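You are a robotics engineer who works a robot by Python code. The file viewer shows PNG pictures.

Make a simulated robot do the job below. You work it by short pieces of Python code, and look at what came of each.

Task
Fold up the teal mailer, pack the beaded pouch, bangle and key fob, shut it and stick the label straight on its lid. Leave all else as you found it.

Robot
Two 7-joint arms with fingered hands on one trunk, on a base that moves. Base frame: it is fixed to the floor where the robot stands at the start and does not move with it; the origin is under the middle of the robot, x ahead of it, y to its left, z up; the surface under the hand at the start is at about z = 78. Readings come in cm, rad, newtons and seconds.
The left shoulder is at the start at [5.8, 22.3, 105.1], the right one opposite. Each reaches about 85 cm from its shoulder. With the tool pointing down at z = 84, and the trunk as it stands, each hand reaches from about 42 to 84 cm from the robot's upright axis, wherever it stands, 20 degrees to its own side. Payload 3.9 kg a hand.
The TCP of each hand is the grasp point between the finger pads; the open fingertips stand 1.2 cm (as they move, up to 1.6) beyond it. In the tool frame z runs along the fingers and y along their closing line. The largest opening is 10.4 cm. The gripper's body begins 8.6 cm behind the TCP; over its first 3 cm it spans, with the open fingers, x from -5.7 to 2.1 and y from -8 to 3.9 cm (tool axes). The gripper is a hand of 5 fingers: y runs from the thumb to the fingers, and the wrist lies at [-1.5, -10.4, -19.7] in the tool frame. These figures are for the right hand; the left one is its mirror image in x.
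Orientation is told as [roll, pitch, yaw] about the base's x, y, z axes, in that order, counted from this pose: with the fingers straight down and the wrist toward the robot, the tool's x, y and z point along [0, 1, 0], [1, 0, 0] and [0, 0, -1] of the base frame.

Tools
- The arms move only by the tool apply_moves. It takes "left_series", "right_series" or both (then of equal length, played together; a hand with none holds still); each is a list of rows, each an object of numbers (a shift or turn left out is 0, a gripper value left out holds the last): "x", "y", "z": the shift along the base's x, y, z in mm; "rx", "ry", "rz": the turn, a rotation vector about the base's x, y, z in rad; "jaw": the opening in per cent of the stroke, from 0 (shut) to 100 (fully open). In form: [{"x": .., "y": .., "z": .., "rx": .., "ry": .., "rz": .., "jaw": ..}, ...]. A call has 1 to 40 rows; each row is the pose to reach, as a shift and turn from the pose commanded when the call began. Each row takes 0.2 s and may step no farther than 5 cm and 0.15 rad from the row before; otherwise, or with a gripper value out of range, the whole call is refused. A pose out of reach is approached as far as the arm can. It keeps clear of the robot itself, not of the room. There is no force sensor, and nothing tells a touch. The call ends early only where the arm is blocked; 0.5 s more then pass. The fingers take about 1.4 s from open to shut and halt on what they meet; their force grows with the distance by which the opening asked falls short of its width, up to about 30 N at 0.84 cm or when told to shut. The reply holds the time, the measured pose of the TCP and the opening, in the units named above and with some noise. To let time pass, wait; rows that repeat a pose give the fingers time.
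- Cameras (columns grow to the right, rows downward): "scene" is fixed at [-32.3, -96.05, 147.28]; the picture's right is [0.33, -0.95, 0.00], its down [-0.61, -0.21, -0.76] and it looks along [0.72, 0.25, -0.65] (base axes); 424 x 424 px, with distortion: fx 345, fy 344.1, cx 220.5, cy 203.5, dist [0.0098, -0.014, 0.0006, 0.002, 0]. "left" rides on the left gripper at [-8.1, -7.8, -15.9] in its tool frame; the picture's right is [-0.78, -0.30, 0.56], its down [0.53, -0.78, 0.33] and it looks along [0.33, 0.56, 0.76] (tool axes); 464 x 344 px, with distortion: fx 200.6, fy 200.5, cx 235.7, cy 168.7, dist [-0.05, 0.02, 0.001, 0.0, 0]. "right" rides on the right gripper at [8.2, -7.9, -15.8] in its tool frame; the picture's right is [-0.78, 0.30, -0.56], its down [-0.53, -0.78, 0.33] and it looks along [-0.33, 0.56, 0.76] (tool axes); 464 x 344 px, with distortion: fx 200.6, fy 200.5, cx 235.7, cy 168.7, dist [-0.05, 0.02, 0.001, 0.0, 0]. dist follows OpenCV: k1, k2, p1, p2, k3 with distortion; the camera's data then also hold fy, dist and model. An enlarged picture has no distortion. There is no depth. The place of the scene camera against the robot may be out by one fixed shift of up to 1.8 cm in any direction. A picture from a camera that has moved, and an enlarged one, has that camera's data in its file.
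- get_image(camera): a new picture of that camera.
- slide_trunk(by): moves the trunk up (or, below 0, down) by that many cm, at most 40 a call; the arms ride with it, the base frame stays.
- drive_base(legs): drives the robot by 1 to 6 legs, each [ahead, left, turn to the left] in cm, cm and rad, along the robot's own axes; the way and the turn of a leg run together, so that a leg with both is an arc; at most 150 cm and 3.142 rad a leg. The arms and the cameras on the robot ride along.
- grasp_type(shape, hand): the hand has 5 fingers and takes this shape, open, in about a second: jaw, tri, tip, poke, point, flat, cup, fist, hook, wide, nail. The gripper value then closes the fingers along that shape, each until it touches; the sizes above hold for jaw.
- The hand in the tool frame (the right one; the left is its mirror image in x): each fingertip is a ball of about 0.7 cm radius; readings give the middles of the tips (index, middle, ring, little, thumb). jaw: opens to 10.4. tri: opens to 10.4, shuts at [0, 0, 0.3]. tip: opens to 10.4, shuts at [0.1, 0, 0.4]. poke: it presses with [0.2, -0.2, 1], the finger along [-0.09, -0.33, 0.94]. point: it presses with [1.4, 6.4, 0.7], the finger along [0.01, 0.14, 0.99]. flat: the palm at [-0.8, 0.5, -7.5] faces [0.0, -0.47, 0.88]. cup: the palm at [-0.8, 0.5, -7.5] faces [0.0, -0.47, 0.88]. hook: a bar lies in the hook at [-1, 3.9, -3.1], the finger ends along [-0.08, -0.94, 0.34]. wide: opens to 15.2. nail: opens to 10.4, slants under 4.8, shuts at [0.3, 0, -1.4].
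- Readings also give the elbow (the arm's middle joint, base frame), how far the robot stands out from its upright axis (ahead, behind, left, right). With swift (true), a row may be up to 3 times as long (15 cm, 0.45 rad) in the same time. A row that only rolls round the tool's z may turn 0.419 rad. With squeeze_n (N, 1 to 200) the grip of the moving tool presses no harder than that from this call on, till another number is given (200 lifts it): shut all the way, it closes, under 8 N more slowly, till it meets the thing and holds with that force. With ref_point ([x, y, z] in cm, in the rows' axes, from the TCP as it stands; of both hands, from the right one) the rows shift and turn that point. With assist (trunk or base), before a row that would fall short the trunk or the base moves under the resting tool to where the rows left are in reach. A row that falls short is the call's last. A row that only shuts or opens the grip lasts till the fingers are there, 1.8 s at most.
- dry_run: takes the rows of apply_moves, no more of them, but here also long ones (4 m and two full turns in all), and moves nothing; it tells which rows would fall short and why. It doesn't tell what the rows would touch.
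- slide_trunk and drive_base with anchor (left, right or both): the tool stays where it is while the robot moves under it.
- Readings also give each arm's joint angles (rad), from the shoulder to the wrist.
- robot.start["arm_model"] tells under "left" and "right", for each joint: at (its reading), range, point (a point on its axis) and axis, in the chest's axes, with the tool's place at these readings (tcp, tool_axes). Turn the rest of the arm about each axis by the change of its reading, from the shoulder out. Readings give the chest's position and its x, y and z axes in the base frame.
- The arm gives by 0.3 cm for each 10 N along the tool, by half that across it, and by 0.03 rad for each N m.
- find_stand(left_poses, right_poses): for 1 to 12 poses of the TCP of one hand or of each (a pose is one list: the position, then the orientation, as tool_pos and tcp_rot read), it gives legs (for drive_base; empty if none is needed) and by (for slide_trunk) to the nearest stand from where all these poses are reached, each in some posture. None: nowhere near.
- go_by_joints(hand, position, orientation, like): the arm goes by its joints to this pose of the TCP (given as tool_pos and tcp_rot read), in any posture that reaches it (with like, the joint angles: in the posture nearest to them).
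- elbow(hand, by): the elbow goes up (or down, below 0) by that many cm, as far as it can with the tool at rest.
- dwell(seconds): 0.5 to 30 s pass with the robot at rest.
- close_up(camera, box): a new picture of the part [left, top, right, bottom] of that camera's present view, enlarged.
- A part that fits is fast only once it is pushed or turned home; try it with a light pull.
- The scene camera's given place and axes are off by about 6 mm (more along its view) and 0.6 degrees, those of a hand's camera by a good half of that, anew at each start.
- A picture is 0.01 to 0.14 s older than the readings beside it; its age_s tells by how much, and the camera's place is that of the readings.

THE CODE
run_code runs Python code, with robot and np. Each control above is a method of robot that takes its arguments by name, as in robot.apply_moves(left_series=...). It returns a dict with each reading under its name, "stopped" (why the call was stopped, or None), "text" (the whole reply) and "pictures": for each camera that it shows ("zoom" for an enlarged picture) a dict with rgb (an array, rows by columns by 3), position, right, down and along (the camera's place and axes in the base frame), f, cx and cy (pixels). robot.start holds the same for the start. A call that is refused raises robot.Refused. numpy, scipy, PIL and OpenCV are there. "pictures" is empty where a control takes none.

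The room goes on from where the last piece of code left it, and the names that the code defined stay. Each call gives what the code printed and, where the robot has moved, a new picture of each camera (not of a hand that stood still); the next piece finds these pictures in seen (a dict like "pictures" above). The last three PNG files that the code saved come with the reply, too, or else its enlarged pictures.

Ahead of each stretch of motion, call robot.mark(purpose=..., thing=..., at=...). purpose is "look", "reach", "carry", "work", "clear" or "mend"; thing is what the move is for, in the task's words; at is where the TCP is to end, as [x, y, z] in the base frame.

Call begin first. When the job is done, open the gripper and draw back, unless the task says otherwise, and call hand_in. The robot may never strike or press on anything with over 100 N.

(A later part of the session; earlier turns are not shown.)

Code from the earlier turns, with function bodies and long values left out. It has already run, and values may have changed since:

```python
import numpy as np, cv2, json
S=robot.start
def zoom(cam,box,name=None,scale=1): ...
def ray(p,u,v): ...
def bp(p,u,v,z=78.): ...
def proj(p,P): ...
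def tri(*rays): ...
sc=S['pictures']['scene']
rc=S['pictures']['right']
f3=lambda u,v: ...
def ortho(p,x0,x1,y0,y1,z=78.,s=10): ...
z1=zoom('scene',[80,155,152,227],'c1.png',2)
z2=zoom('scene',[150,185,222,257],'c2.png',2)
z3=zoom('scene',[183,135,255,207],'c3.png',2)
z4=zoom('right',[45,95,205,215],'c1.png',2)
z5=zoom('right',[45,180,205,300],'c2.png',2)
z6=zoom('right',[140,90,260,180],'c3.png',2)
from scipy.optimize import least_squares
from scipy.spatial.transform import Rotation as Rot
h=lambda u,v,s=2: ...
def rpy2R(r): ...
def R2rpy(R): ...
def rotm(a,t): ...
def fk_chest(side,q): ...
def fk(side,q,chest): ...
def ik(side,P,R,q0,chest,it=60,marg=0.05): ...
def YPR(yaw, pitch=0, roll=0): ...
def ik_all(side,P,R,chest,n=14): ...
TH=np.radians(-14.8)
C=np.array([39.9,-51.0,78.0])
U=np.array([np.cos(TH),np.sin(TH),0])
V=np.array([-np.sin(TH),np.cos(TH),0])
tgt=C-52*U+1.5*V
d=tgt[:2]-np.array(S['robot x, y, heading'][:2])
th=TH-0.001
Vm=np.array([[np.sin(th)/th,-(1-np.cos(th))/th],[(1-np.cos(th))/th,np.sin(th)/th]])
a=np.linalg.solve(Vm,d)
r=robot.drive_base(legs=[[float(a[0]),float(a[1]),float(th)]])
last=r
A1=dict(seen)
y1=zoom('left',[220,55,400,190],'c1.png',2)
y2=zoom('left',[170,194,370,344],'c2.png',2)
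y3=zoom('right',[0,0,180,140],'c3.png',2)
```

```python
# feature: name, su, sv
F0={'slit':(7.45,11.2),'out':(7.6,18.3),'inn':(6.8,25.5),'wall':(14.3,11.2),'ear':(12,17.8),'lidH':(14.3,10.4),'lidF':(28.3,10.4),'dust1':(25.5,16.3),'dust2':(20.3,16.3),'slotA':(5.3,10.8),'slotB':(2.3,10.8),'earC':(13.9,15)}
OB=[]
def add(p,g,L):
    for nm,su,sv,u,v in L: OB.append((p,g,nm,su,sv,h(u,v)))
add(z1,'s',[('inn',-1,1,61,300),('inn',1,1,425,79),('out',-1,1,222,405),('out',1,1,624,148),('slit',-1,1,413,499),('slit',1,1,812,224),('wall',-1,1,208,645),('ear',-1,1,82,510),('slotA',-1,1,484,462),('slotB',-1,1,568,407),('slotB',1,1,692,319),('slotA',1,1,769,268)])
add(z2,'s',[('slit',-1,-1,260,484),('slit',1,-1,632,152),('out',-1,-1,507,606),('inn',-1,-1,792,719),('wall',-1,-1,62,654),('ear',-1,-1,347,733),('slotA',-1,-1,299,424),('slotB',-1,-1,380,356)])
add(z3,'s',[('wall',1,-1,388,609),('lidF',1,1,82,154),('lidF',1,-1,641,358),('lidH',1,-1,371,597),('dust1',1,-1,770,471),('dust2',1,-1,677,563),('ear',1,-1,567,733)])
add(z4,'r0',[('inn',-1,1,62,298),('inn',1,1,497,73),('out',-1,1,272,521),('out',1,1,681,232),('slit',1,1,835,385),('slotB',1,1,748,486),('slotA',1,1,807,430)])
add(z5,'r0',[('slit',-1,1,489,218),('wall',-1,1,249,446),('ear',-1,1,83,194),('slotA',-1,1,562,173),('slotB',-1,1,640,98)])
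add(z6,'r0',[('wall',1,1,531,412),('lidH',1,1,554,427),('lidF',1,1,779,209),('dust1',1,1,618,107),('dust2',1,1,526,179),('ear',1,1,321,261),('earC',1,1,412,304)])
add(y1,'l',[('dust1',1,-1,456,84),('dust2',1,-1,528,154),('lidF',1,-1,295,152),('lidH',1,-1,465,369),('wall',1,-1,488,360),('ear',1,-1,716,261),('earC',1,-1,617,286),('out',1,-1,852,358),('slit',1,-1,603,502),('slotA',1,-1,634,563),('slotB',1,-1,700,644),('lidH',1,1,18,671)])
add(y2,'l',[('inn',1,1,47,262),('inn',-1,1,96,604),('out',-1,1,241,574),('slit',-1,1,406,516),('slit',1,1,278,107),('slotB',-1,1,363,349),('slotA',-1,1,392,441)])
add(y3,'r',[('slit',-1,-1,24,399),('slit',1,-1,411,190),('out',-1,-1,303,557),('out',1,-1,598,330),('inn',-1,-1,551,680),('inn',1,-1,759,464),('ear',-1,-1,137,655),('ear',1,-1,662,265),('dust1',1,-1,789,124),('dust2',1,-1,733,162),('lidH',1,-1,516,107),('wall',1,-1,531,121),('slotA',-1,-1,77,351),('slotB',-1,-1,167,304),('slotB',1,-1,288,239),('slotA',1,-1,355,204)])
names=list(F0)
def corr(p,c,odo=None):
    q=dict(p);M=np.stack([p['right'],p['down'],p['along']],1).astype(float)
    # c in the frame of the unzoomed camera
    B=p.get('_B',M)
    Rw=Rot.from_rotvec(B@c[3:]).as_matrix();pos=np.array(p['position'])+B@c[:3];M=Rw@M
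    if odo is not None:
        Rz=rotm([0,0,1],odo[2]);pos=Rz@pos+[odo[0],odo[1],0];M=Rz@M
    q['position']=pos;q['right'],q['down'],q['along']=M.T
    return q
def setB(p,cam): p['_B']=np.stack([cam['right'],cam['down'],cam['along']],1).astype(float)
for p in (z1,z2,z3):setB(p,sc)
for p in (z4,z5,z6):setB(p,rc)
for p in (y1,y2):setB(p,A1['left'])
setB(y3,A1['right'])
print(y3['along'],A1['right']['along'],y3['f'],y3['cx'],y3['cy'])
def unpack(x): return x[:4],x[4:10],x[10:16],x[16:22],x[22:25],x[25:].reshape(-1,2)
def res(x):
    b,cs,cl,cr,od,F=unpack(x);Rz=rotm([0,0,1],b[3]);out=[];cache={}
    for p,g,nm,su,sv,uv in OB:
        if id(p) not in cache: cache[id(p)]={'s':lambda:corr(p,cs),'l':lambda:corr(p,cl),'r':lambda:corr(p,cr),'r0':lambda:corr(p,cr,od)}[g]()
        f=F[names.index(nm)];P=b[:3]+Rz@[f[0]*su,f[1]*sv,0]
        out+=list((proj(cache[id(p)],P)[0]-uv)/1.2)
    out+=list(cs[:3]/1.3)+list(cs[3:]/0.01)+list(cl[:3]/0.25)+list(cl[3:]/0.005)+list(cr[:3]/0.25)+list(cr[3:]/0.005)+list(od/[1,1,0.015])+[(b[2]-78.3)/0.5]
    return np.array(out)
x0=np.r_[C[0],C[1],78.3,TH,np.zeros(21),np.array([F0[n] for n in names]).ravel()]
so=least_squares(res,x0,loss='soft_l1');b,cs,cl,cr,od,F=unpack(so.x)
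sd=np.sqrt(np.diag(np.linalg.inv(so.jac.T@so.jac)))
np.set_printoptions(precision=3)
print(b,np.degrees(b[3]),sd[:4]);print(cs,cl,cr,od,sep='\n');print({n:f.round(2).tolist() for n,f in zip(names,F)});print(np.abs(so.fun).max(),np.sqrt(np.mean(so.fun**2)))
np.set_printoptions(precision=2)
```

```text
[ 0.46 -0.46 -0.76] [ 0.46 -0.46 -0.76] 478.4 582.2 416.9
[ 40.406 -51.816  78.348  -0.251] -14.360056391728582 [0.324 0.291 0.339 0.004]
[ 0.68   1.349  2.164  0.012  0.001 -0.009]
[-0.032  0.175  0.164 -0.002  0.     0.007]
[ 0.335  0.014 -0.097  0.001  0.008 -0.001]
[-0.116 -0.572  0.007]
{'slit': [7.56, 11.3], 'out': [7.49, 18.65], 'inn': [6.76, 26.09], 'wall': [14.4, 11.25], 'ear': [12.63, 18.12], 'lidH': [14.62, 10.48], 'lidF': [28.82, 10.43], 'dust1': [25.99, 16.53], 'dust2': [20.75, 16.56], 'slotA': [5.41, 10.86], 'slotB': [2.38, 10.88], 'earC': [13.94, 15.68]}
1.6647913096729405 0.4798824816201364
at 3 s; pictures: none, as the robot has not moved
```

```python
from scipy.spatial.transform import Slerp
from scipy.interpolate import PchipInterpolator
CAL={'scene':cs.copy(),'left':cl.copy(),'right':cr.copy()}
BOX={'C':np.array([b[0],b[1],b[2]-0.28]),'th':b[3]}
def Rb(): return rotm([0,0,1],BOX['th'])
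def toW(P): return np.asarray(P,float)@Rb().T+BOX['C']
def toB(P): return (np.asarray(P,float)-BOX['C'])@Rb()
def cam(name,p=None):
    p=dict(p if p is not None else seen[name]); setB(p,p); return corr(p,CAL[name])
def zoomc(name,box,fn=None,scale=2):
    p=dict(zoom(name,[int(x) for x in box],fn,scale)); setB(p,p); return corr(p,CAL[name])
def zoomat(name,PB,half,fn=None,scale=2,base=None):
    c=cam(name,base);uv=proj(c,toW(PB))[0];H,Wd=c['rgb'].shape[:2];hx=half;hy=half*H/Wd
    x0=np.clip(uv[0]-hx,0,Wd-2*hx);y0=np.clip(uv[1]-hy,0,H-2*hy)
    return zoomc(name,[x0,y0,x0+2*hx,y0+2*hy],fn,scale)
def bpB(p,u,v,w=0.28,s=2): return toB(bp(p,*h(u,v,s),BOX['C'][2]+w))
CMD={s:[np.array(last[s+'_tool_pos']),rpy2R(last[s+'_tcp_rot']),100.] for s in('left','right')}
def meas(s,r=None):
    r=r or last; return np.array(r[s+'_tool_pos']),rpy2R(r[s+'_tcp_rot'])
def cmdB(s): return toB(CMD[s][0]),Rb().T@CMD[s][1],CMD[s][2]
def tipsB(s,r=None):
    r=r or last;P,R=meas(s,r); return toB(P+np.array(r[s+'_fingertips'])@R.T)
def status(r=None):
    r=r or last
    print('t',r['time_s'],'stopped',r['stopped'])
    for s in('left','right'):
        P,R=meas(s,r)
        print(s,r[s+'_shape'],'tcpB',toB(P),'meas-cmd',toB(P)-toB(CMD[s][0]),'rot',np.round(Rot.from_matrix(Rb().T@R@CMD[s][1].T@Rb()).as_rotvec(),3).tolist(),'open',r[s+'_opening'],'elbowB',toB(r[s+'_elbow']).round(0),'q',np.round(r[s+'_joint angles'],2))
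        print('   tips tool',r[s+'_fingertips'],'\n   tipsB',tipsB(s,r).round(2).tolist())
def plan(s,wps,v=3.5,w=0.12):
    P0,R0_,j0=cmdB(s);Ps=[P0];Rs=[R0_];Js=[j0];T=[0.]
    for wp in wps:
        P=np.array(wp[0],float) if wp[0] is not None else Ps[-1];R=wp[1] if len(wp)>1 and wp[1] is not None else Rs[-1];j=wp[2] if len(wp)>2 and wp[2] is not None else Js[-1]
        vv=wp[3] if len(wp)>3 else v
        dt=max(np.linalg.norm(P-Ps[-1])/vv,np.linalg.norm(Rot.from_matrix(R@Rs[-1].T).as_rotvec())/w,abs(j-Js[-1])/14,1e-3)
        Ps.append(P);Rs.append(R);Js.append(j);T.append(T[-1]+dt)
    return np.array(T),np.array(Ps),Rs,np.array(Js,float)
def sample(pl,n,smooth=True):
    T,Ps,Rs,Js=pl;x=np.arange(1,n+1)/n
    e=min(0.25,1.0/n);x=np.where(x<e,x*x/(2*e),np.where(x>1-e,1-e-(1-x)**2/(2*e),x-e/2))/(1-e)
    t=np.clip(x,0,1)*T[-1]
    P=PchipInterpolator(T,Ps)(t) if smooth and len(T)>2 else np.stack([np.interp(t,T,Ps[:,i]) for i in range(3)],1)
    R=Slerp(T,Rot.from_matrix(np.array(Rs)))(np.clip(t,0,T[-1])).as_matrix()
    return [(P[i],R[i],float(np.interp(t[i],T,Js))) for i in range(n)]
def rows_of(s,seq):
    out=[]
    for P,R,j in seq:
        d=(toW(P)-CMD[s][0])*10;rv=Rot.from_matrix(Rb()@R@CMD[s][1].T).as_rotvec()
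        out.append(dict(x=float(d[0]),y=float(d[1]),z=float(d[2]),rx=float(rv[0]),ry=float(rv[1]),rz=float(rv[2]),jaw=float(np.clip(j,0,100))))
    return out
def mkseq(left=None,right=None,v=3.5,w=0.12,n=None,smooth=True):
    pls={s:plan(s,x,v,w) for s,x in(('left',left),('right',right)) if x}
    n=n or max(int(np.ceil(p[0][-1]))+1 for p in pls.values())
    while True:
        seqs={s:sample(p,n,smooth) for s,p in pls.items()};ok=True
        for s,q in seqs.items():
            pr=cmdB(s)
            for c in q:
                if np.linalg.norm(c[0]-pr[0])>4.8 or np.linalg.norm(Rot.from_matrix(c[1]@pr[1].T).as_rotvec())>0.145: ok=False
                pr=c
        if ok: return seqs
        n+=1
def runseq(seqs,dry=False,**kw):
    global last
    n=len(next(iter(seqs.values())))
    if dry:
        idx=list(range(n)) if n<=40 else [int(round(i)) for i in np.linspace(0,n-1,40)]
        r=robot.dry_run(**{s+'_series':rows_of(s,[q[i] for i in idx]) for s,q in seqs.items()});print('DRY',n,r['text']);return r
    for a in range(0,n,40):
        r=robot.apply_moves(**{s+'_series':rows_of(s,q[a:a+40]) for s,q in seqs.items()},**kw);last=r
        for s,q in seqs.items():
            P,R,j=q[a:a+40][-1];CMD[s]=[toW(P),Rb()@R,j]
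        extra=[l for l in r['text'].split('\n') if not any(l.startswith(k) for k in('time_s','left_','right_','trunk travel','robot x','stands out','chest '))]
        if extra or r['stopped']: print('NOTE',r['stopped'],extra)
        if r['stopped']: break
    return r
def go(left=None,right=None,v=3.5,w=0.12,n=None,smooth=True,dry=False,**kw):
    return runseq(mkseq(left,right,v,w,n,smooth),dry,**kw)
def mark(purpose,thing,PB): robot.mark(purpose=purpose,thing=thing,at=[round(float(x),1) for x in toW(PB)])
def shape(s,name):
    global last
    last=robot.grasp_type(shape=name,hand=s);CMD[s][2]=100.
status()
print(cmdB('left')[0],cmdB('right')[0])
go(left=[((1,4,8),YPR(-80),75),((0.5,3.5,3.0),YPR(-80),75)],right=[((-14,-20,13),YPR(0,6),60),((-13,-7.5,4),YPR(0,10),44)],dry=True);
```

```text
t 3.2 stopped None
left jaw tcpB [ 1.09  0.35 16.57] meas-cmd [0. 0. 0.] rot [-0.0, 0.0, 0.0] open 10.36 elbowB [-16.  25.  18.] q [ 1.4   0.03 -0.85  1.67  0.5  -2.01  0.98]
   tips tool [[-0.61, 5.85, 0.28], [1.14, 5.91, 0.41], [2.79, 5.97, 0.0], [4.29, 5.69, -1.9], [-0.04, -5.85, 0.21]] 
   tipsB [[6.94, -0.23, 16.27], [7.0, 1.52, 16.15], [7.05, 3.17, 16.57], [6.77, 4.66, 18.47], [-4.76, 0.28, 16.38]]
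right jaw tcpB [-15.39 -42.3   19.52] meas-cmd [0. 0. 0.] rot [-0.0, -0.0, -0.0] open 10.35 elbowB [-56. -48.  40.] q [ 0.86  2.11 -0.58  2.12  1.85 -0.88  0.27]
   tips tool [[0.61, 5.76, 0.28], [-1.14, 5.91, 0.44], [-2.86, 5.92, -0.01], [-4.25, 5.76, -1.85], [0.01, -5.91, 0.2]] 
   tipsB [[-9.63, -41.66, 19.23], [-9.47, -43.41, 19.07], [-9.45, -45.13, 19.51], [-9.6, -46.53, 21.35], [-21.3, -42.32, 19.33]]
[ 1.09  0.35 16.57] [-15.39 -42.3   19.52]
DRY 15 right hand would fall short: row 7, 8, 9, 10, 11, 12, 13, 14, 15 (row 7: joint 4 at its end (1 is at the shoulder); short by 1.0 cm and 0.017 rad; another posture of the arm reaches the last pose; with assist the robot looks for a place from which the rows are in reach)
left fingertips at the last pose, as now bent (base frame): [[40.7, -54.3, 80.8], [42.4, -54.5, 80.7], [44.1, -54.7, 81.1], [45.6, -54.5, 83.0], [42.2, -42.6, 80.9]]
right fingertips at the last pose, as now bent (base frame): [[31.7, -56.6, 82.7], [31.4, -58.2, 82.7], [30.9, -59.9, 83.1], [30.0, -61.2, 84.9], [20.4, -54.3, 80.8]]
at 3 s; pictures: scene
```

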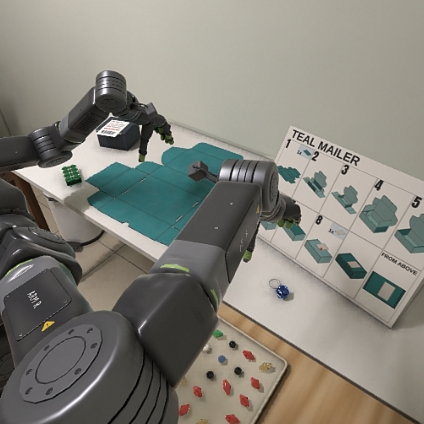

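```python
mark('reach','teal mailer',(-15.4,-42.3,27.5))
last=robot.slide_trunk(by=8);print(last['text'])
for s in('left','right'):
    CMD[s][0],CMD[s][1]=meas(s)
shape('right','nail');status()
go(left=[((1,4,9),YPR(-80),75),((0.5,3.5,3.0),YPR(-80),75)],right=[((-9,-25,14),YPR(0,4),70),((-12.5,-7.5,4),YPR(0,10),44)],dry=True);
```

```text
time_s: 4.8
left_tool_pos: [41.58, -51.82, 102.46]
left_tcp_rot: [0.003, 0.006, -0.247]
left_opening: 10.36
left_shape: jaw
left_fingertips: [[-0.61, 5.85, 0.28], [1.14, 5.91, 0.41], [2.79, 5.97, 0.0], [4.29, 5.69, -1.9], [-0.04, -5.85, 0.21]]
left_joint angles: [1.203, -0.087, -0.681, 1.56, 0.265, -1.991, 0.757]
left_elbow: [26.3, -26.7, 101.45]
right_tool_pos: [15.07, -89.01, 105.22]
right_tcp_rot: [0.001, 0.001, -0.245]
right_opening: 10.35
right_shape: jaw
right_fingertips: [[0.61, 5.76, 0.28], [-1.14, 5.91, 0.44], [-2.86, 5.92, -0.01], [-4.25, 5.76, -1.85], [0.01, -5.91, 0.2]]
right_joint angles: [0.789, 1.916, -0.525, 2.063, 1.691, -1.028, 0.351]
right_elbow: [-25.63, -87.46, 122.68]
trunk travel left (down, up): [-25.5, 13.6]
robot x, y, heading: [-10.16, -35.86, -0.245]
stands out: [61.7, 39.1, 28.0, 60.8]
chest position: [-11.06, -36.04, 113.99]
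chest axes: [[0.9674, -0.2434, -0.0696], [0.2442, 0.9697, 0.0025], [0.0669, -0.0195, 0.9976]]
t 5.7 stopped None
left jaw tcpB [ 1.17  0.35 24.56] meas-cmd [0.04 0.06 0.17] rot [-0.001, -0.001, 0.0] open 10.36 elbowB [-20.  21.  23.] q [ 1.2  -0.09 -0.68  1.56  0.26 -1.99  0.76]
   tips tool [[-0.61, 5.85, 0.28], [1.14, 5.91, 0.41], [2.79, 5.97, 0.0], [4.29, 5.69, -1.9], [-0.04, -5.85, 0.21]] 
   tipsB [[7.03, -0.24, 24.25], [7.08, 1.51, 24.12], [7.13, 3.16, 24.54], [6.86, 4.65, 26.44], [-4.68, 0.29, 24.38]]
right nail tcpB [-15.34 -42.29  27.22] meas-cmd [-0.02  0.03  0.07] rot [0.0, -0.002, 0.0] open 10.31 elbowB [-55. -51.  45.] q [ 0.79  1.92 -0.52  2.06  1.69 -1.03  0.35]
   tips tool [[0.09, 5.79, 0.32], [-0.9, -0.37, -4.57], [-2.45, -0.66, -5.21], [-3.71, -0.89, -5.59], [0.01, -5.91, 0.2]] 
   tipsB [[-9.55, -42.17, 26.91], [-15.71, -43.2, 31.79], [-15.99, -44.75, 32.43], [-16.21, -46.01, 32.81], [-21.25, -42.31, 27.02]]
DRY 15 every row is in reach
left fingertips at the last pose, as now bent (base frame): [[40.7, -54.2, 81.0], [42.3, -54.4, 80.9], [44.0, -54.6, 81.3], [45.6, -54.5, 83.2], [42.1, -42.6, 81.1]]
right fingertips at the last pose, as now bent (base frame): [[32.0, -57.2, 83.1], [25.0, -56.4, 86.9], [24.2, -57.8, 87.4], [23.7, -58.9, 87.7], [20.8, -54.4, 81.2]]
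at 6 s; pictures: scene, right, left
```

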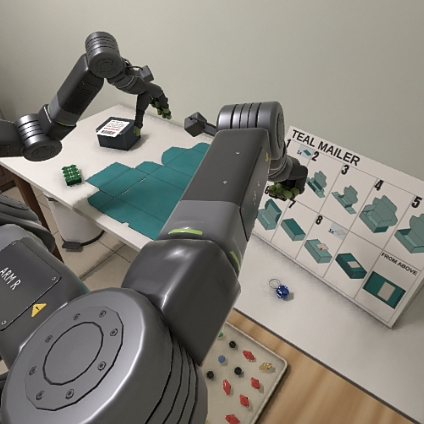

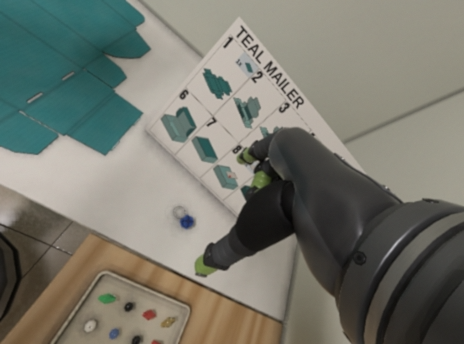

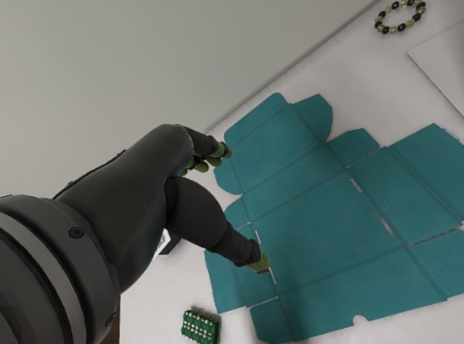

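```python
A2=dict(seen)
CMD['left'][0],CMD['left'][1]=meas('left')
k1=zoomc('left',[344,0,464,90],'c1.png')
k2=zoomc('left',[160,284,240,344],'c2.png')
k3=zoomc('right',[120,0,380,195],'c3.png')
c=cam('left');print(bpB(c,400,15,0.7,1),bpB(c,405,52,0.4,1),bpB(c,202,326,2,1))
```

```text
[ 30.19 -37.63   0.7 ] [ 21.92 -32.57   0.4 ] [-7.6 29.6  2. ]
at 6 s; pictures: c1.png, c2.png, c3.png
```

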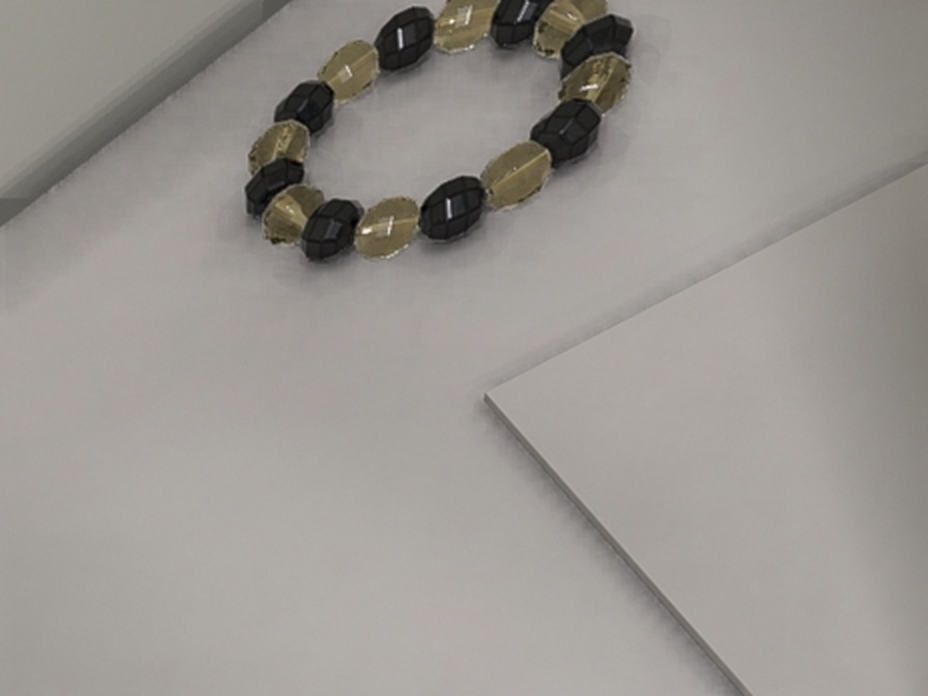

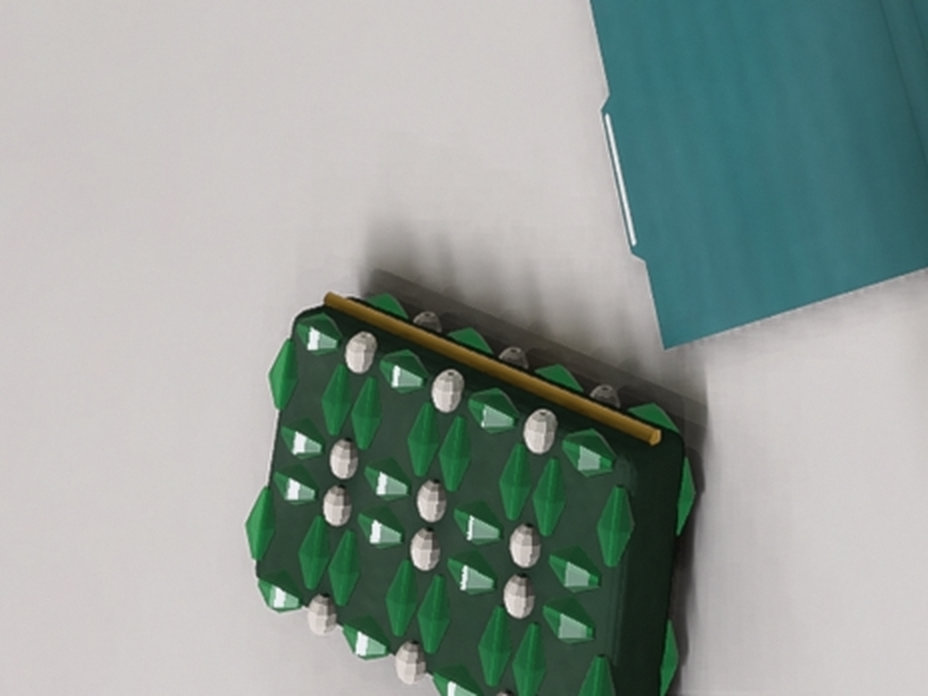

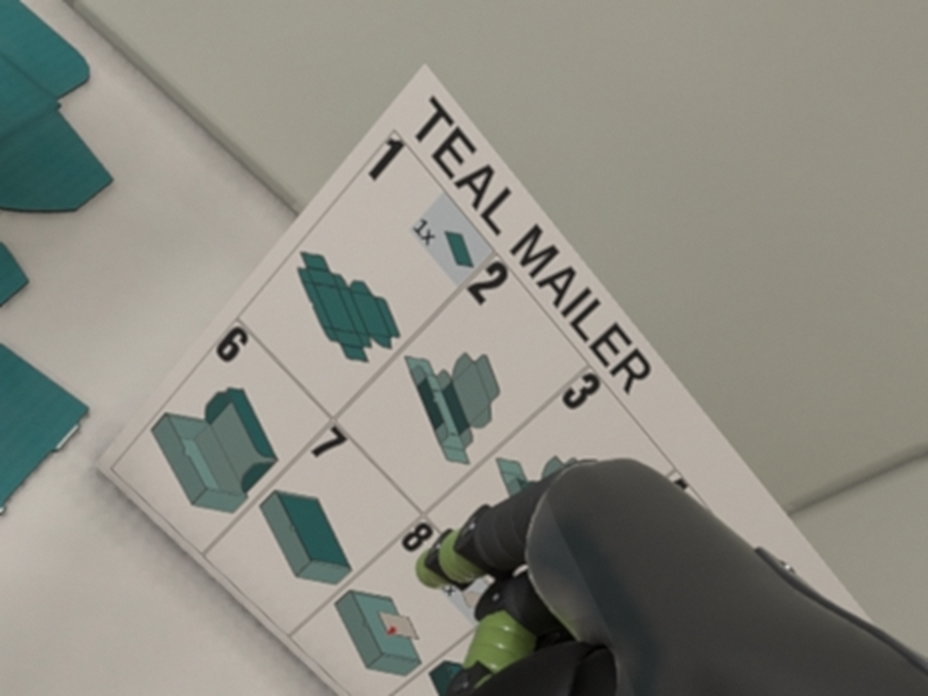

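```python
scc=cam('scene',sc)
P,e=tri(ray(scc,*f3(871,376)),ray(k3,*h(425,64)));print('card TL',toB(P),e);CTL=toB(P)
P,e=tri(ray(scc,*f3(738,683)),ray(k3,*h(99,465)));print('card BL',toB(P),e);CBL=toB(P)
CBR=bpB(scc,1176,980,CBL[2],3);print('BR',CBR)
print('foot',bpB(k1,486,395,0.4),bpB(k1,927,163,0.4),bpB(k1,748,694,0.4))
print('table back edge',bpB(k1,0,225,0),bpB(k1,290,0,0),bpB(scc,450,350,0,3),bpB(scc,815,480,0,3))
pts=np.array([bpB(k1,u,v,0.65) for u,v in [(405,38),(350,70),(305,106),(278,146),(273,186),(292,213),(331,229),(387,227),(452,207),(516,174),(566,131),(594,83),(597,42),(520,15),(465,22)]])
f=least_squares(lambda x:np.hypot(*(pts[:,:2]-x[:2]).T)-x[2],[30,-37,3.5]);print('bangle',f.x,f.fun)
BANG=f.x.copy()
print('front edge',bpB(scc,100,555,0,3),bpB(scc,620,865,0,3))
print('pouch',[bpB(k2,u,v,2.2) for u,v in [(297,315),(632,455),(260,575)]])
```

```text
card TL [ 17.   -31.91  26.7 ] [0.08, 0.08]
card BL [  2.76 -29.     1.06] [0.06, 0.06]
BR [ -5.87 -69.37   1.06]
foot [ 21.85 -32.69   0.4 ] [ 20.13 -40.86   0.4 ] [ 11.18 -30.27   0.4 ]
table back edge [ 38.73 -30.36   0.  ] [ 38.32 -39.24   0.  ] [40.52 41.39  0.  ] [ 39.17 -18.3    0.  ]
bangle [ 30.35 -37.35   3.4 ] [ 0.04  0.01  0.08  0.04 -0.01 -0.05 -0.01 -0.01 -0.04  0.01  0.02  0.01  0.11 -0.09 -0.12]
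front edge [-17.51  38.38   0.  ] [-19.04 -31.31   0.  ]
pouch [array([-3.82, 33.77,  2.2 ]), array([-7.91, 25.86,  2.2 ]), array([-7.67, 35.73,  2.2 ])]
at 6 s; pictures: none, as the robot has not moved
```

```python
mark('reach','teal mailer',(-12.5,-7.5,3.2))
go(left=[((1,4,9),YPR(-80),75),((0.5,3.5,2.8),YPR(-80),75)],right=[((-9,-25,14),YPR(0,4),70),((-12.8,-7.5,3.2),YPR(0,8),42)]);status()
```

```text
NOTE None ["left joints allow a turn about the tool's z of: [1.047, -2.443]", "right joints allow a turn about the tool's z of: [0.873, -4.712]"]
t 9.8 stopped None
left jaw tcpB [0.26 3.4  2.97] meas-cmd [-0.24 -0.1   0.17] rot [-0.004, -0.002, 0.006] open 7.93 elbowB [-24.  32.  17.] q [ 0.98  0.26 -0.86  1.3   1.22 -1.29 -0.7 ]
   tips tool [[-0.59, 4.61, 0.36], [1.07, 4.59, 0.37], [2.74, 4.68, 0.07], [4.32, 4.79, -1.4], [0.05, -4.72, 0.32]] 
   tipsB [[0.51, -1.25, 2.63], [2.14, -0.93, 2.62], [3.8, -0.72, 2.92], [5.37, -0.54, 4.4], [-0.54, 8.05, 2.63]]
right nail tcpB [-13.01  -7.15   3.48] meas-cmd [-0.21  0.35  0.28] rot [0.001, 0.003, -0.0] open 4.26 elbowB [-35. -36.  12.] q [ 0.59  0.58 -1.02  2.3   0.06 -1.67  1.13]
   tips tool [[0.13, 2.78, -1.38], [-0.91, -0.34, -4.7], [-2.48, -0.72, -5.5], [-3.7, -0.78, -6.14], [0.12, -2.92, -1.45]] 
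   tipsB [[-10.44, -7.03, 5.23], [-13.99, -8.07, 8.09], [-14.47, -9.64, 8.83], [-14.62, -10.86, 9.45], [-16.1, -7.03, 4.52]]
at 10 s; pictures: scene, right, left
```

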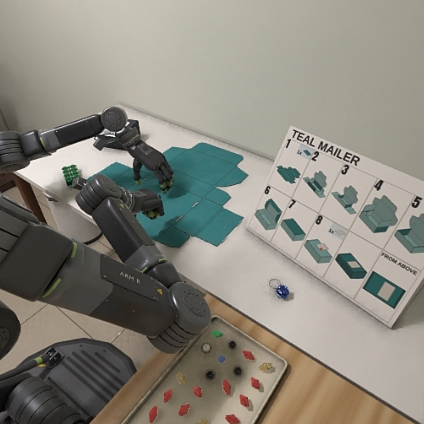

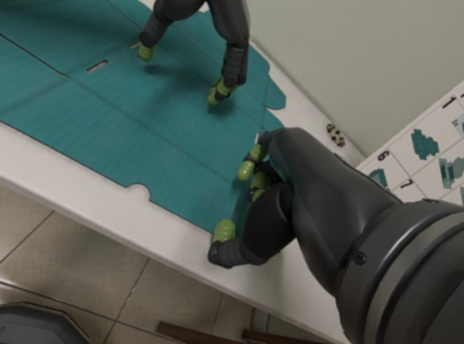

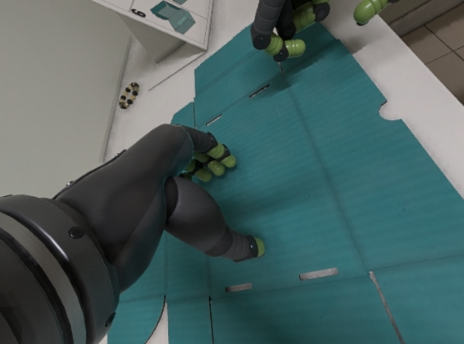

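```python
r=robot.get_image(camera='right');print(r['text']);print(r.keys())
tb=tipsB('right')
n1=zoomat('right',tb[4],39,'c1.png');n2=zoomat('left',(tb[4]+tb[0])/2,70,'c2.png');n3=zoomat('scene',(tb[4]+tb[0])/2,35,'c3.png')
for n in (n1,n2,n3): print((proj(n,toW(tb[[0,4]]))+.5)*2-.5)
```

```text
taken
dict_keys(['stopped', 'text', 'taken', 'pictures'])
[[ 684.46 -302.04]
 [ 467.19  351.22]]
[[248.66 362.17]
 [704.91 112.05]]
[[510.72 347.72]
 [335.64 515.81]]
at 10 s; pictures: c1.png, c2.png, c3.png
```

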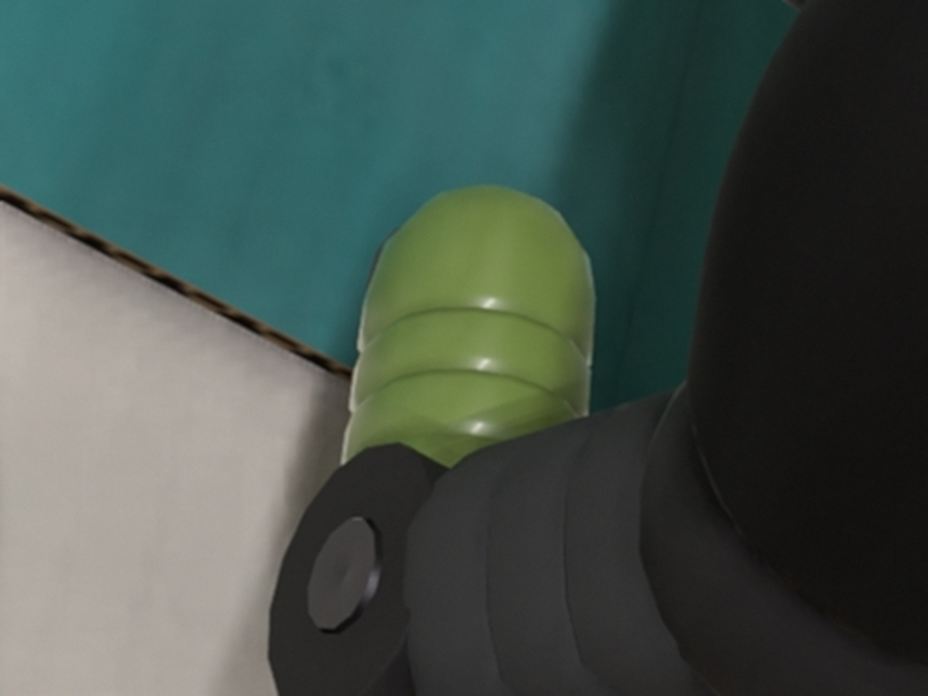

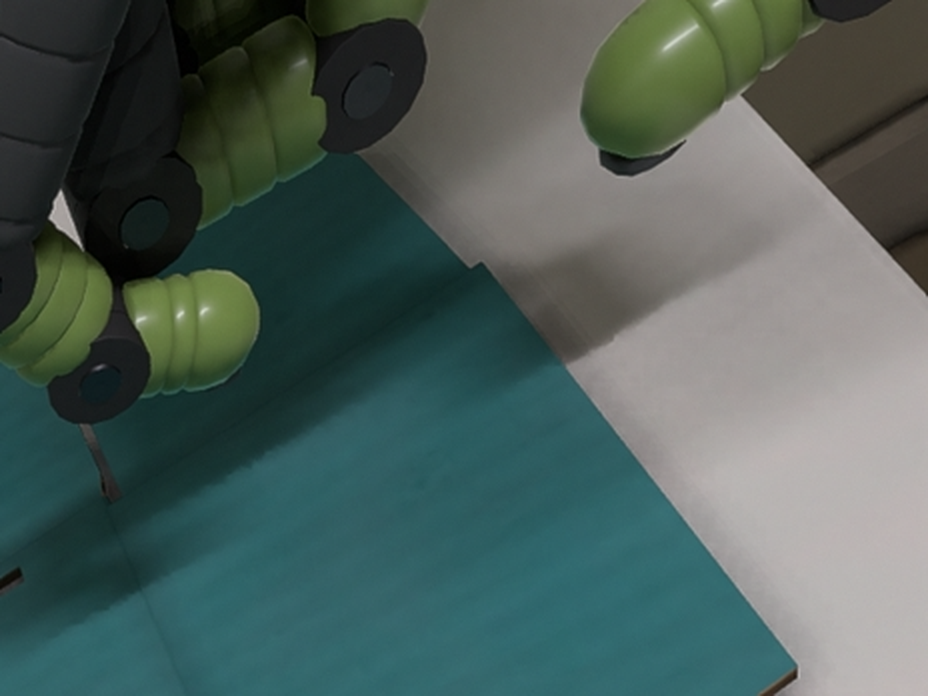

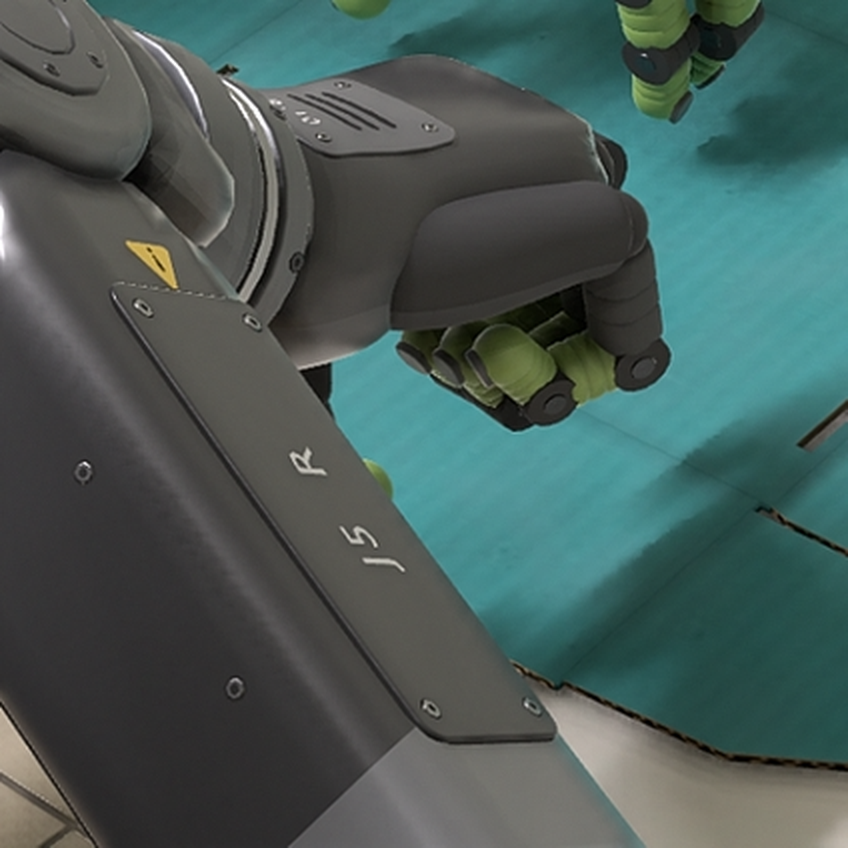

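```python
MNT={}
for s in('left','right'):
    L=[]
    for r_,pics in ((S,S['pictures']),):
        P,R=meas(s,r_);p=pics[s];M=np.stack([p['right'],p['down'],p['along']],1)
        MNT[s]=(R.T@(np.array(p['position'])-P),R.T@M)
    print(s,MNT[s][0],MNT[s][1].T.round(3).tolist())
def pose_from(p,s):
    M=np.stack([p['right'],p['down'],p['along']],1);R=Rot.from_matrix(M@MNT[s][1].T).as_matrix();return np.array(p['position'])-R@MNT[s][0],R
def settled(s,n=3):
    L=[pose_from(robot.get_image(camera=s)['pictures'][s],s) for _ in range(n)]
    return np.mean([l[0] for l in L],0),Rot.from_matrix([l[1] for l in L]).mean().as_matrix(),np.std([l[0] for l in L],0)
for s in('left','right'):
    P,R,sd=settled(s,5);print(s,toB(P),toB(P)-cmdB(s)[0],sd,np.round(Rot.from_matrix(R@CMD[s][1].T).as_rotvec(),3).tolist())
P,e=tri(ray(n1,*h(478,300)),ray(n2,*h(648,90)));print('ball',toB(P),e)
P,e=tri(ray(n1,*h(385,245)),ray(n2,*h(625,174)));print('nail corner',toB(P),e)
print('edge from right',bpB(n1,0,187),bpB(n1,350,366),'from left',bpB(n2,483,262),bpB(n2,797,666))
```

```text
left [ -8.25  -7.8  -15.95] [[-0.777, -0.294, 0.557], [0.534, -0.777, 0.334], [0.334, 0.557, 0.76]]
right [  8.22  -7.9  -15.83] [[-0.775, 0.296, -0.558], [-0.535, -0.777, 0.331], [-0.335, 0.555, 0.761]]
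left [0.38 3.36 2.93] [-0.12 -0.14  0.13] [0. 0. 0.] [-0.001, 0.0, 0.005]
right [-12.89  -7.35   3.56] [-0.09  0.15  0.36] [0. 0. 0.] [0.003, 0.001, 0.001]
ball [-15.71  -7.07   4.93] [0.29, 0.29]
nail corner [-15.3   -6.64   4.3 ] [0.37, 0.37]
edge from right [-14.7   -4.73   0.28] [-14.66  -8.27   0.28] from left [-14.76 -11.9    0.28] [-14.76  -1.79   0.28]
at 10 s; pictures: none, as the robot has not moved
```

```python
CMD['left'][0]=CMD['left'][0]+Rb()@[-0.18,-0.12,0.15];CMD['right'][0]=CMD['right'][0]+Rb()@[-0.15,0.25,0.32]
m1=zoomc('left',[200,180,420,344],'c1.png');m2=zoomc('left',[180,30,340,150],'c2.png');m3=zoomc('right',[0,20,260,215],'c3.png')
Fd={n:f.copy() for n,f in zip(names,F)}
def show(p,L):
    for nm,su,sv in L: print(nm,su,sv,((proj(p,toW([Fd[nm][0]*su,Fd[nm][1]*sv,0.28]))[0]+.5)*2-.5).round(0))
```

```text
at 10 s; pictures: c1.png, c2.png, c3.png
```

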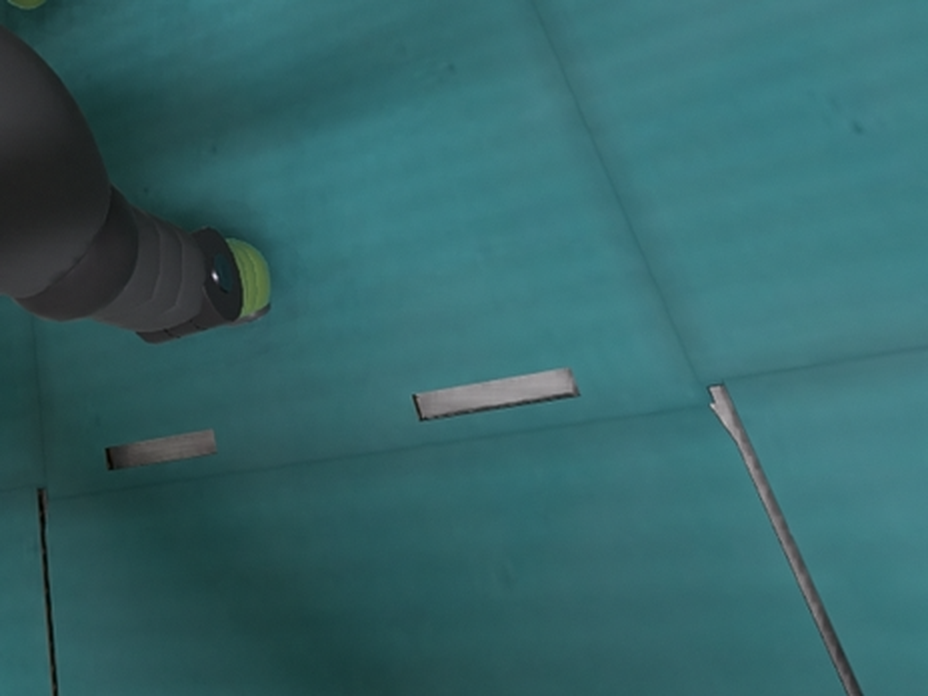

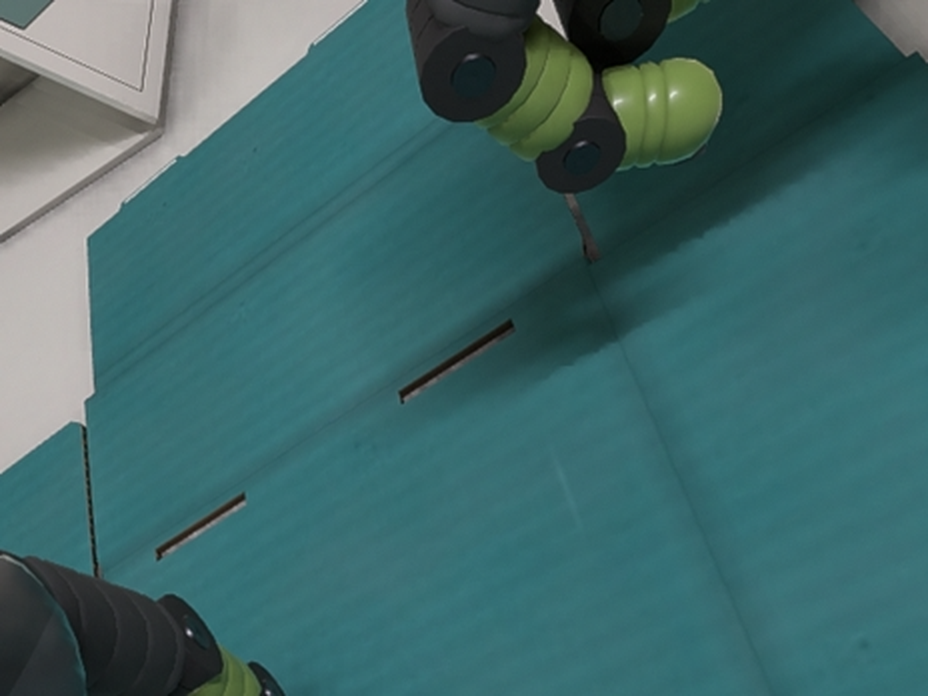

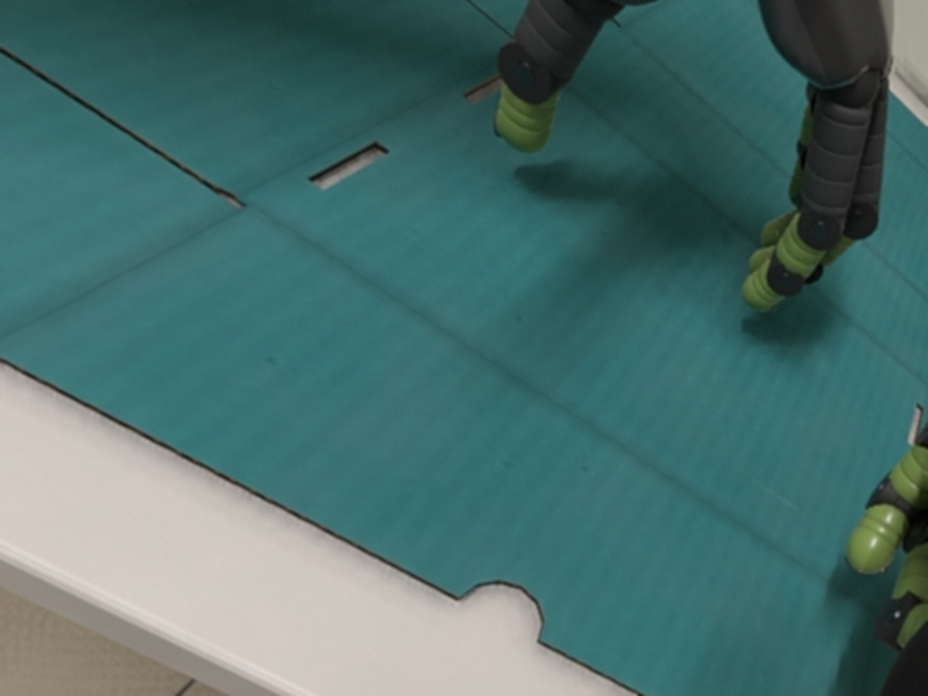

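```python
names.append('notch');F0['notch']=(14.4,1.2)
add(m1,'l2',[('slit',-1,1,716,385),('slit',1,1,41,488),('slotA',-1,1,575,381),('slotB',-1,1,416,408),('slotB',1,1,214,442),('slotA',1,1,107,459)])
add(m2,'l2',[('slit',-1,-1,592,261),('slotA',-1,-1,513,325),('slotB',-1,-1,401,398),('slotB',1,-1,245,498),('slotA',1,-1,157,555),('inn',1,-1,87,238),('out',1,-1,85,400),('wall',-1,-1,917,53)])
add(n2,'l2',[('notch',-1,-1,797,666),('wall',-1,-1,483,262)])
add(m3,'r2',[('slit',-1,1,242,204),('slotA',-1,1,316,185),('slotB',-1,1,382,147),('slotB',1,1,470,99),('notch',-1,1,457,596),('notch',-1,-1,540,640)])
CAL0={k:v.copy() for k,v in CAL.items()}
def res2(x):
    ex=x[-10:];b,cs,cl,cr,od,F=unpack(x[:-10]);Rz=rotm([0,0,1],b[3]);out=[];cache={}
    for p,g,nm,su,sv,uv in OB:
        if id(p) not in cache:
            q={'s':lambda:corr(p,cs),'l':lambda:corr(p,cl),'r':lambda:corr(p,cr),'r0':lambda:corr(p,cr,od),'l2':lambda:corr(p,cl-CAL0['left']),'r2':lambda:corr(p,cr-CAL0['right'])}[g]()
            if g=='l':q['position']=q['position']+ex[:3]+ex[3:6]
            if g=='r':q['position']=q['position']+ex[:3]+ex[6:9]
            cache[id(p)]=q
        f=F[names.index(nm)];P=b[:3]+Rz@[f[0]*su,f[1]*sv,0]
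        out+=list((proj(cache[id(p)],P)[0]-uv)/1.2)
    out+=list(cs[:3]/1.3)+list(cs[3:]/0.01)+list(cl[:3]/0.25)+list(cl[3:]/0.005)+list(cr[:3]/0.25)+list(cr[3:]/0.005)+list(od/[1,1,0.015])+[(b[2]-78.3)/0.5]+list(ex[:3]/0.25)+list(ex[3:]/0.1)
    return np.array(out)
so2=least_squares(res2,np.r_[so.x,14.4,1.2,np.zeros(10)],loss='soft_l1');b,cs,cl,cr,od,F=unpack(so2.x[:-10])
sd=np.sqrt(np.diag(np.linalg.inv(so2.jac.T@so2.jac)))
np.set_printoptions(precision=3)
print(b,np.degrees(b[3]),sd[:4]);print(cs,cl,cr,od,so2.x[-10:],sep='\n');print({n:f.round(2).tolist() for n,f in zip(names,F)});print(np.abs(so2.fun).max(),np.sqrt(np.mean(so2.fun**2)))
np.set_printoptions(precision=2)
```

```text
[ 39.834 -51.904  78.309  -0.249] -14.252088580860516 [0.143 0.152 0.251 0.004]
[ 0.739  1.732  1.781  0.012 -0.001 -0.01 ]
[ 0.154  0.461 -0.048 -0.003  0.004  0.006]
[ 0.692  0.425 -0.148  0.002  0.002 -0.003]
[-0.353 -0.295  0.005]
[-0.084  0.015 -0.001  0.02  -0.028  0.059 -0.034  0.03  -0.06   0.   ]
{'slit': [7.56, 11.28], 'out': [7.49, 18.66], 'inn': [6.76, 26.1], 'wall': [14.42, 11.23], 'ear': [12.64, 18.12], 'lidH': [14.62, 10.47], 'lidF': [28.81, 10.43], 'dust1': [25.97, 16.54], 'dust2': [20.74, 16.56], 'slotA': [5.42, 10.86], 'slotB': [2.38, 10.87], 'earC': [13.95, 15.68], 'notch': [14.43, 1.13]}
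2.7662608476071524 0.516695022158017
at 10 s; pictures: none, as the robot has not moved
```

```python
PL,RL,_=settled('left',1);PR,RR,_=settled('right',1)
PL=(PL+meas('left')[0]+CMD['left'][0])/3;PR=(PR+CMD['right'][0])/2
tl=np.array(last['left_fingertips']);tr=np.array(last['right_fingertips'])
PLc,RLc,_=settled('left',1);PRc,RRc,_=settled('right',1)
FO=[(n1,'r2',PRc+RRc@tr[4],h(478,300),5),(m3,'r2',PRc+RRc@tr[0],h(871,550),1.5),(m3,'r2',PL+RL@tl[4],h(524,126),2),(m3,'r2',PL+RL@tl[0],h(760,291),2),
(n2,'l2',PR+RR@tr[4],h(645,97),4),(m2,'l2',PR+RR@tr[0],h(672,110),4)]
o1=zoomc('left',[180,125,260,185],'c1.png');o2=zoomc('left',[215,215,295,275],'c2.png')
def res3(x):
    out=list(res2(x));b,cs,cl,cr,od,F=unpack(x[:-10])
    for p,g,P,uv,sg in FO:
        q=corr(p,cl-CAL0['left']) if g=='l2' else corr(p,cr-CAL0['right'])
        out+=list((proj(q,P)[0]-uv)/sg)
    return np.array(out)
print(res3(so2.x)[-12:])
for o in (o1,o2):
    print((proj(corr(o,cl-CAL0['left']),PLc+tl@RLc.T)+.5)*2-.5)
```

```text
[-1.64 -1.45 -2.11 -0.97 -0.79 -2.09 -0.35 -1.    1.81  0.27  1.39  1.74]
[[ 566.75  441.29]
 [ 437.47  536.67]
 [ 290.27  609.98]
 [  66.6   641.53]
 [ 855.92 1456.63]]
[[ 163.58 -590.92]
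 [  36.63 -497.25]
 [-107.92 -425.26]
 [-327.57 -394.28]
 [ 447.56  406.17]]
at 10 s; pictures: c1.png, c2.png
```

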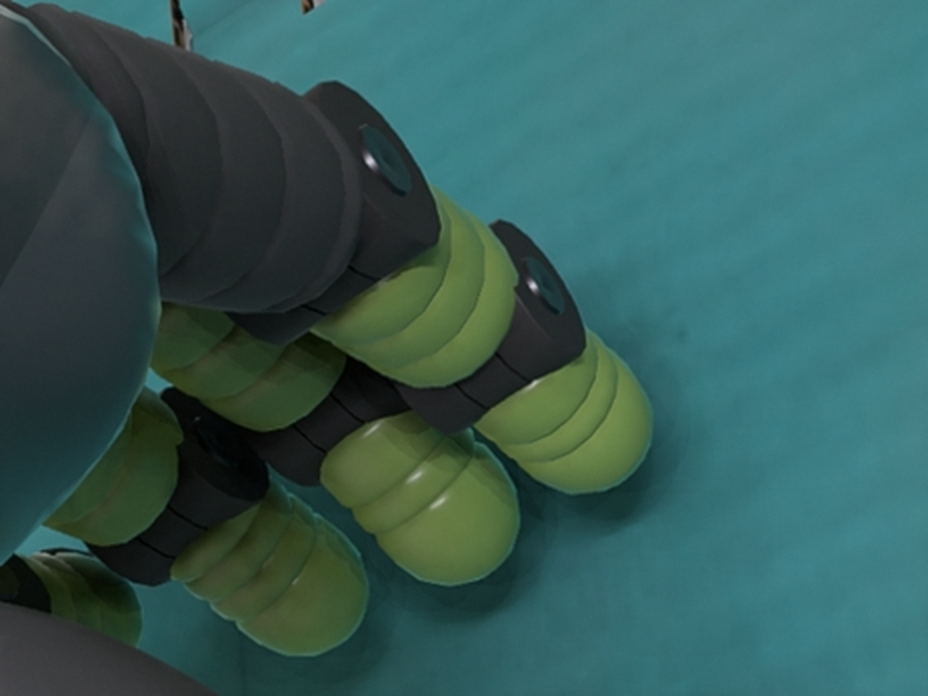

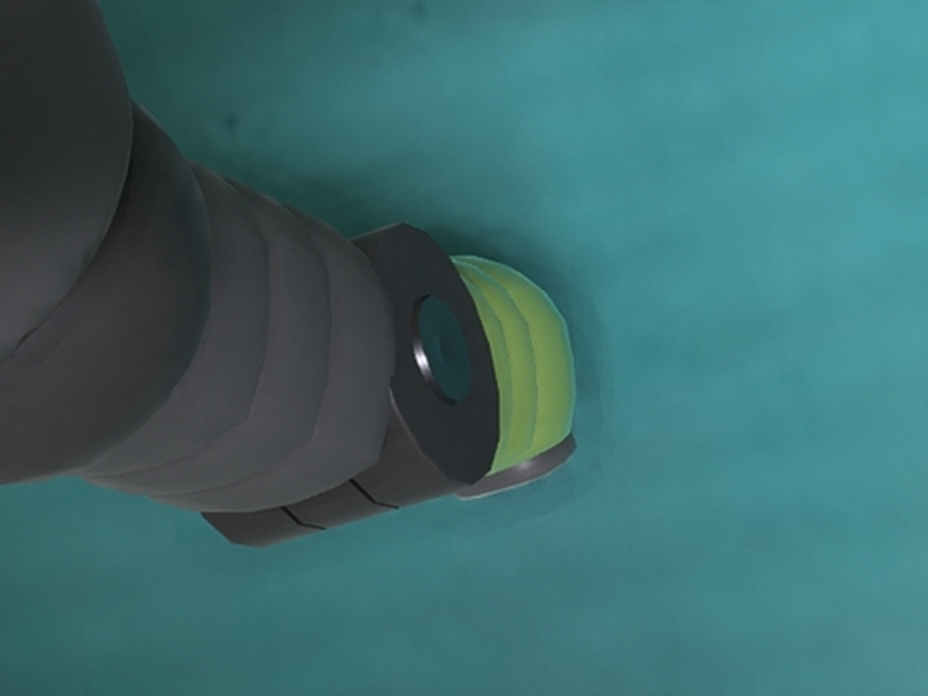

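```python
MNT['left']=(np.array([-8.13,-7.8,-15.91]),MNT['left'][1]);MNT['right']=(np.array([8.2,-7.9,-15.81]),MNT['right'][1])
PLc,RLc,_=settled('left',1);PRc,RRc,_=settled('right',1)
PL=(PLc+CMD['left'][0])/2;PR=(PRc+CMD['right'][0])/2
FO=[(n1,'r2',PRc+RRc@tr[4],h(478,300),5),(m3,'r2',PRc+RRc@tr[0],h(871,550),1.5),(m3,'r2',PL+RL@tl[4],h(524,126),2),(m3,'r2',PL+RL@tl[0],h(760,291),2),
(n2,'l2',PR+RR@tr[4],h(645,97),5),(m2,'l2',PR+RR@tr[0],h(672,110),5),(o1,'l2',PLc+RLc@tl[0],h(580,422),4),(o1,'l2',PLc+RLc@tl[1],h(448,514),4),(o1,'l2',PLc+RLc@tl[2],h(296,585),4),(o2,'l2',PLc+RLc@tl[4],h(470,365),6)]
so3=least_squares(res3,so2.x,loss='soft_l1');b,cs,cl,cr,od,F=unpack(so3.x[:-10])
np.set_printoptions(precision=3)
print(b,np.degrees(b[3]));print(cs,cl,cr,od,sep='\n');print({n:f.round(2).tolist() for n,f in zip(names,F)});print(so3.fun[-20:])
np.set_printoptions(precision=2)
CAL={'scene':cs.copy(),'left':cl.copy(),'right':cr.copy()};Fd={n:f.copy() for n,f in zip(names,F)}
Cold=BOX['C'].copy();thold=BOX['th'];BANGW=toW([BANG[0],BANG[1],0])
BOX={'C':np.array([b[0],b[1],b[2]-0.28]),'th':b[3]}
N1=corr(n1,cr-CAL0['right']);N2=corr(n2,cl-CAL0['left'])
P,e=tri(ray(N1,*h(478,300)),ray(N2,*h(645,97)));print('ball',toB(P),e,RR.T@(P-PR));Pb=P
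P,e=tri(ray(N1,*h(385,245)),ray(N2,*h(625,174)));print('nail corner',toB(P),e,toB(P)-toB(Pb))
# nail outline on plane through the near side of the nail
for uv in [(599,150),(603,166),(625,174),(660,165),(685,143)]:
    o,d=ray(N2,*h(*uv));o=toB(o);d=d@Rb();Q=o+d*(toB(Pb)[1]+0.4-o[1])/d[1];print(uv,Q-toB(Pb))
print(cmdB('left')[0],cmdB('right')[0])
```

```text
[ 39.897 -51.732  78.366  -0.25 ] -14.332743479824796
[ 0.493  1.627  1.895  0.012  0.    -0.009]
[ 0.131  0.629 -0.159 -0.002  0.004  0.007]
[ 0.57   0.28  -0.219  0.001  0.002 -0.001]
[-0.294 -0.334  0.005]
{'slit': [7.55, 11.27], 'out': [7.48, 18.65], 'inn': [6.76, 26.09], 'wall': [14.41, 11.22], 'ear': [12.63, 18.11], 'lidH': [14.6, 10.46], 'lidF': [28.78, 10.43], 'dust1': [25.95, 16.53], 'dust2': [20.72, 16.55], 'slotA': [5.41, 10.85], 'slotB': [2.38, 10.87], 'earC': [13.94, 15.67], 'notch': [14.42, 1.13]}
[ 0.14  -0.049 -0.78   0.311  0.26  -0.608  0.492  0.124  0.848 -0.305  0.9    0.881 -0.505 -0.483 -0.153  0.016  0.467  0.364 -0.834  0.731]
ball [-15.44  -7.2    4.53] [0.01, 0.01] [ 0.05 -2.86 -1.41]
nail corner [-15.04  -6.74   3.95] [0.1, 0.1] [ 0.4   0.46 -0.59]
(599, 150) [0.72 0.4  0.04]
(603, 166) [ 0.69  0.4  -0.21]
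(625, 174) [ 0.45  0.4  -0.52]
(660, 165) [ 0.04  0.4  -0.71]
(685, 143) [-0.26  0.4  -0.63]
[0.84 3.42 2.93] [-12.44  -7.2    3.5 ]
at 10 s; pictures: none, as the robot has not moved
```

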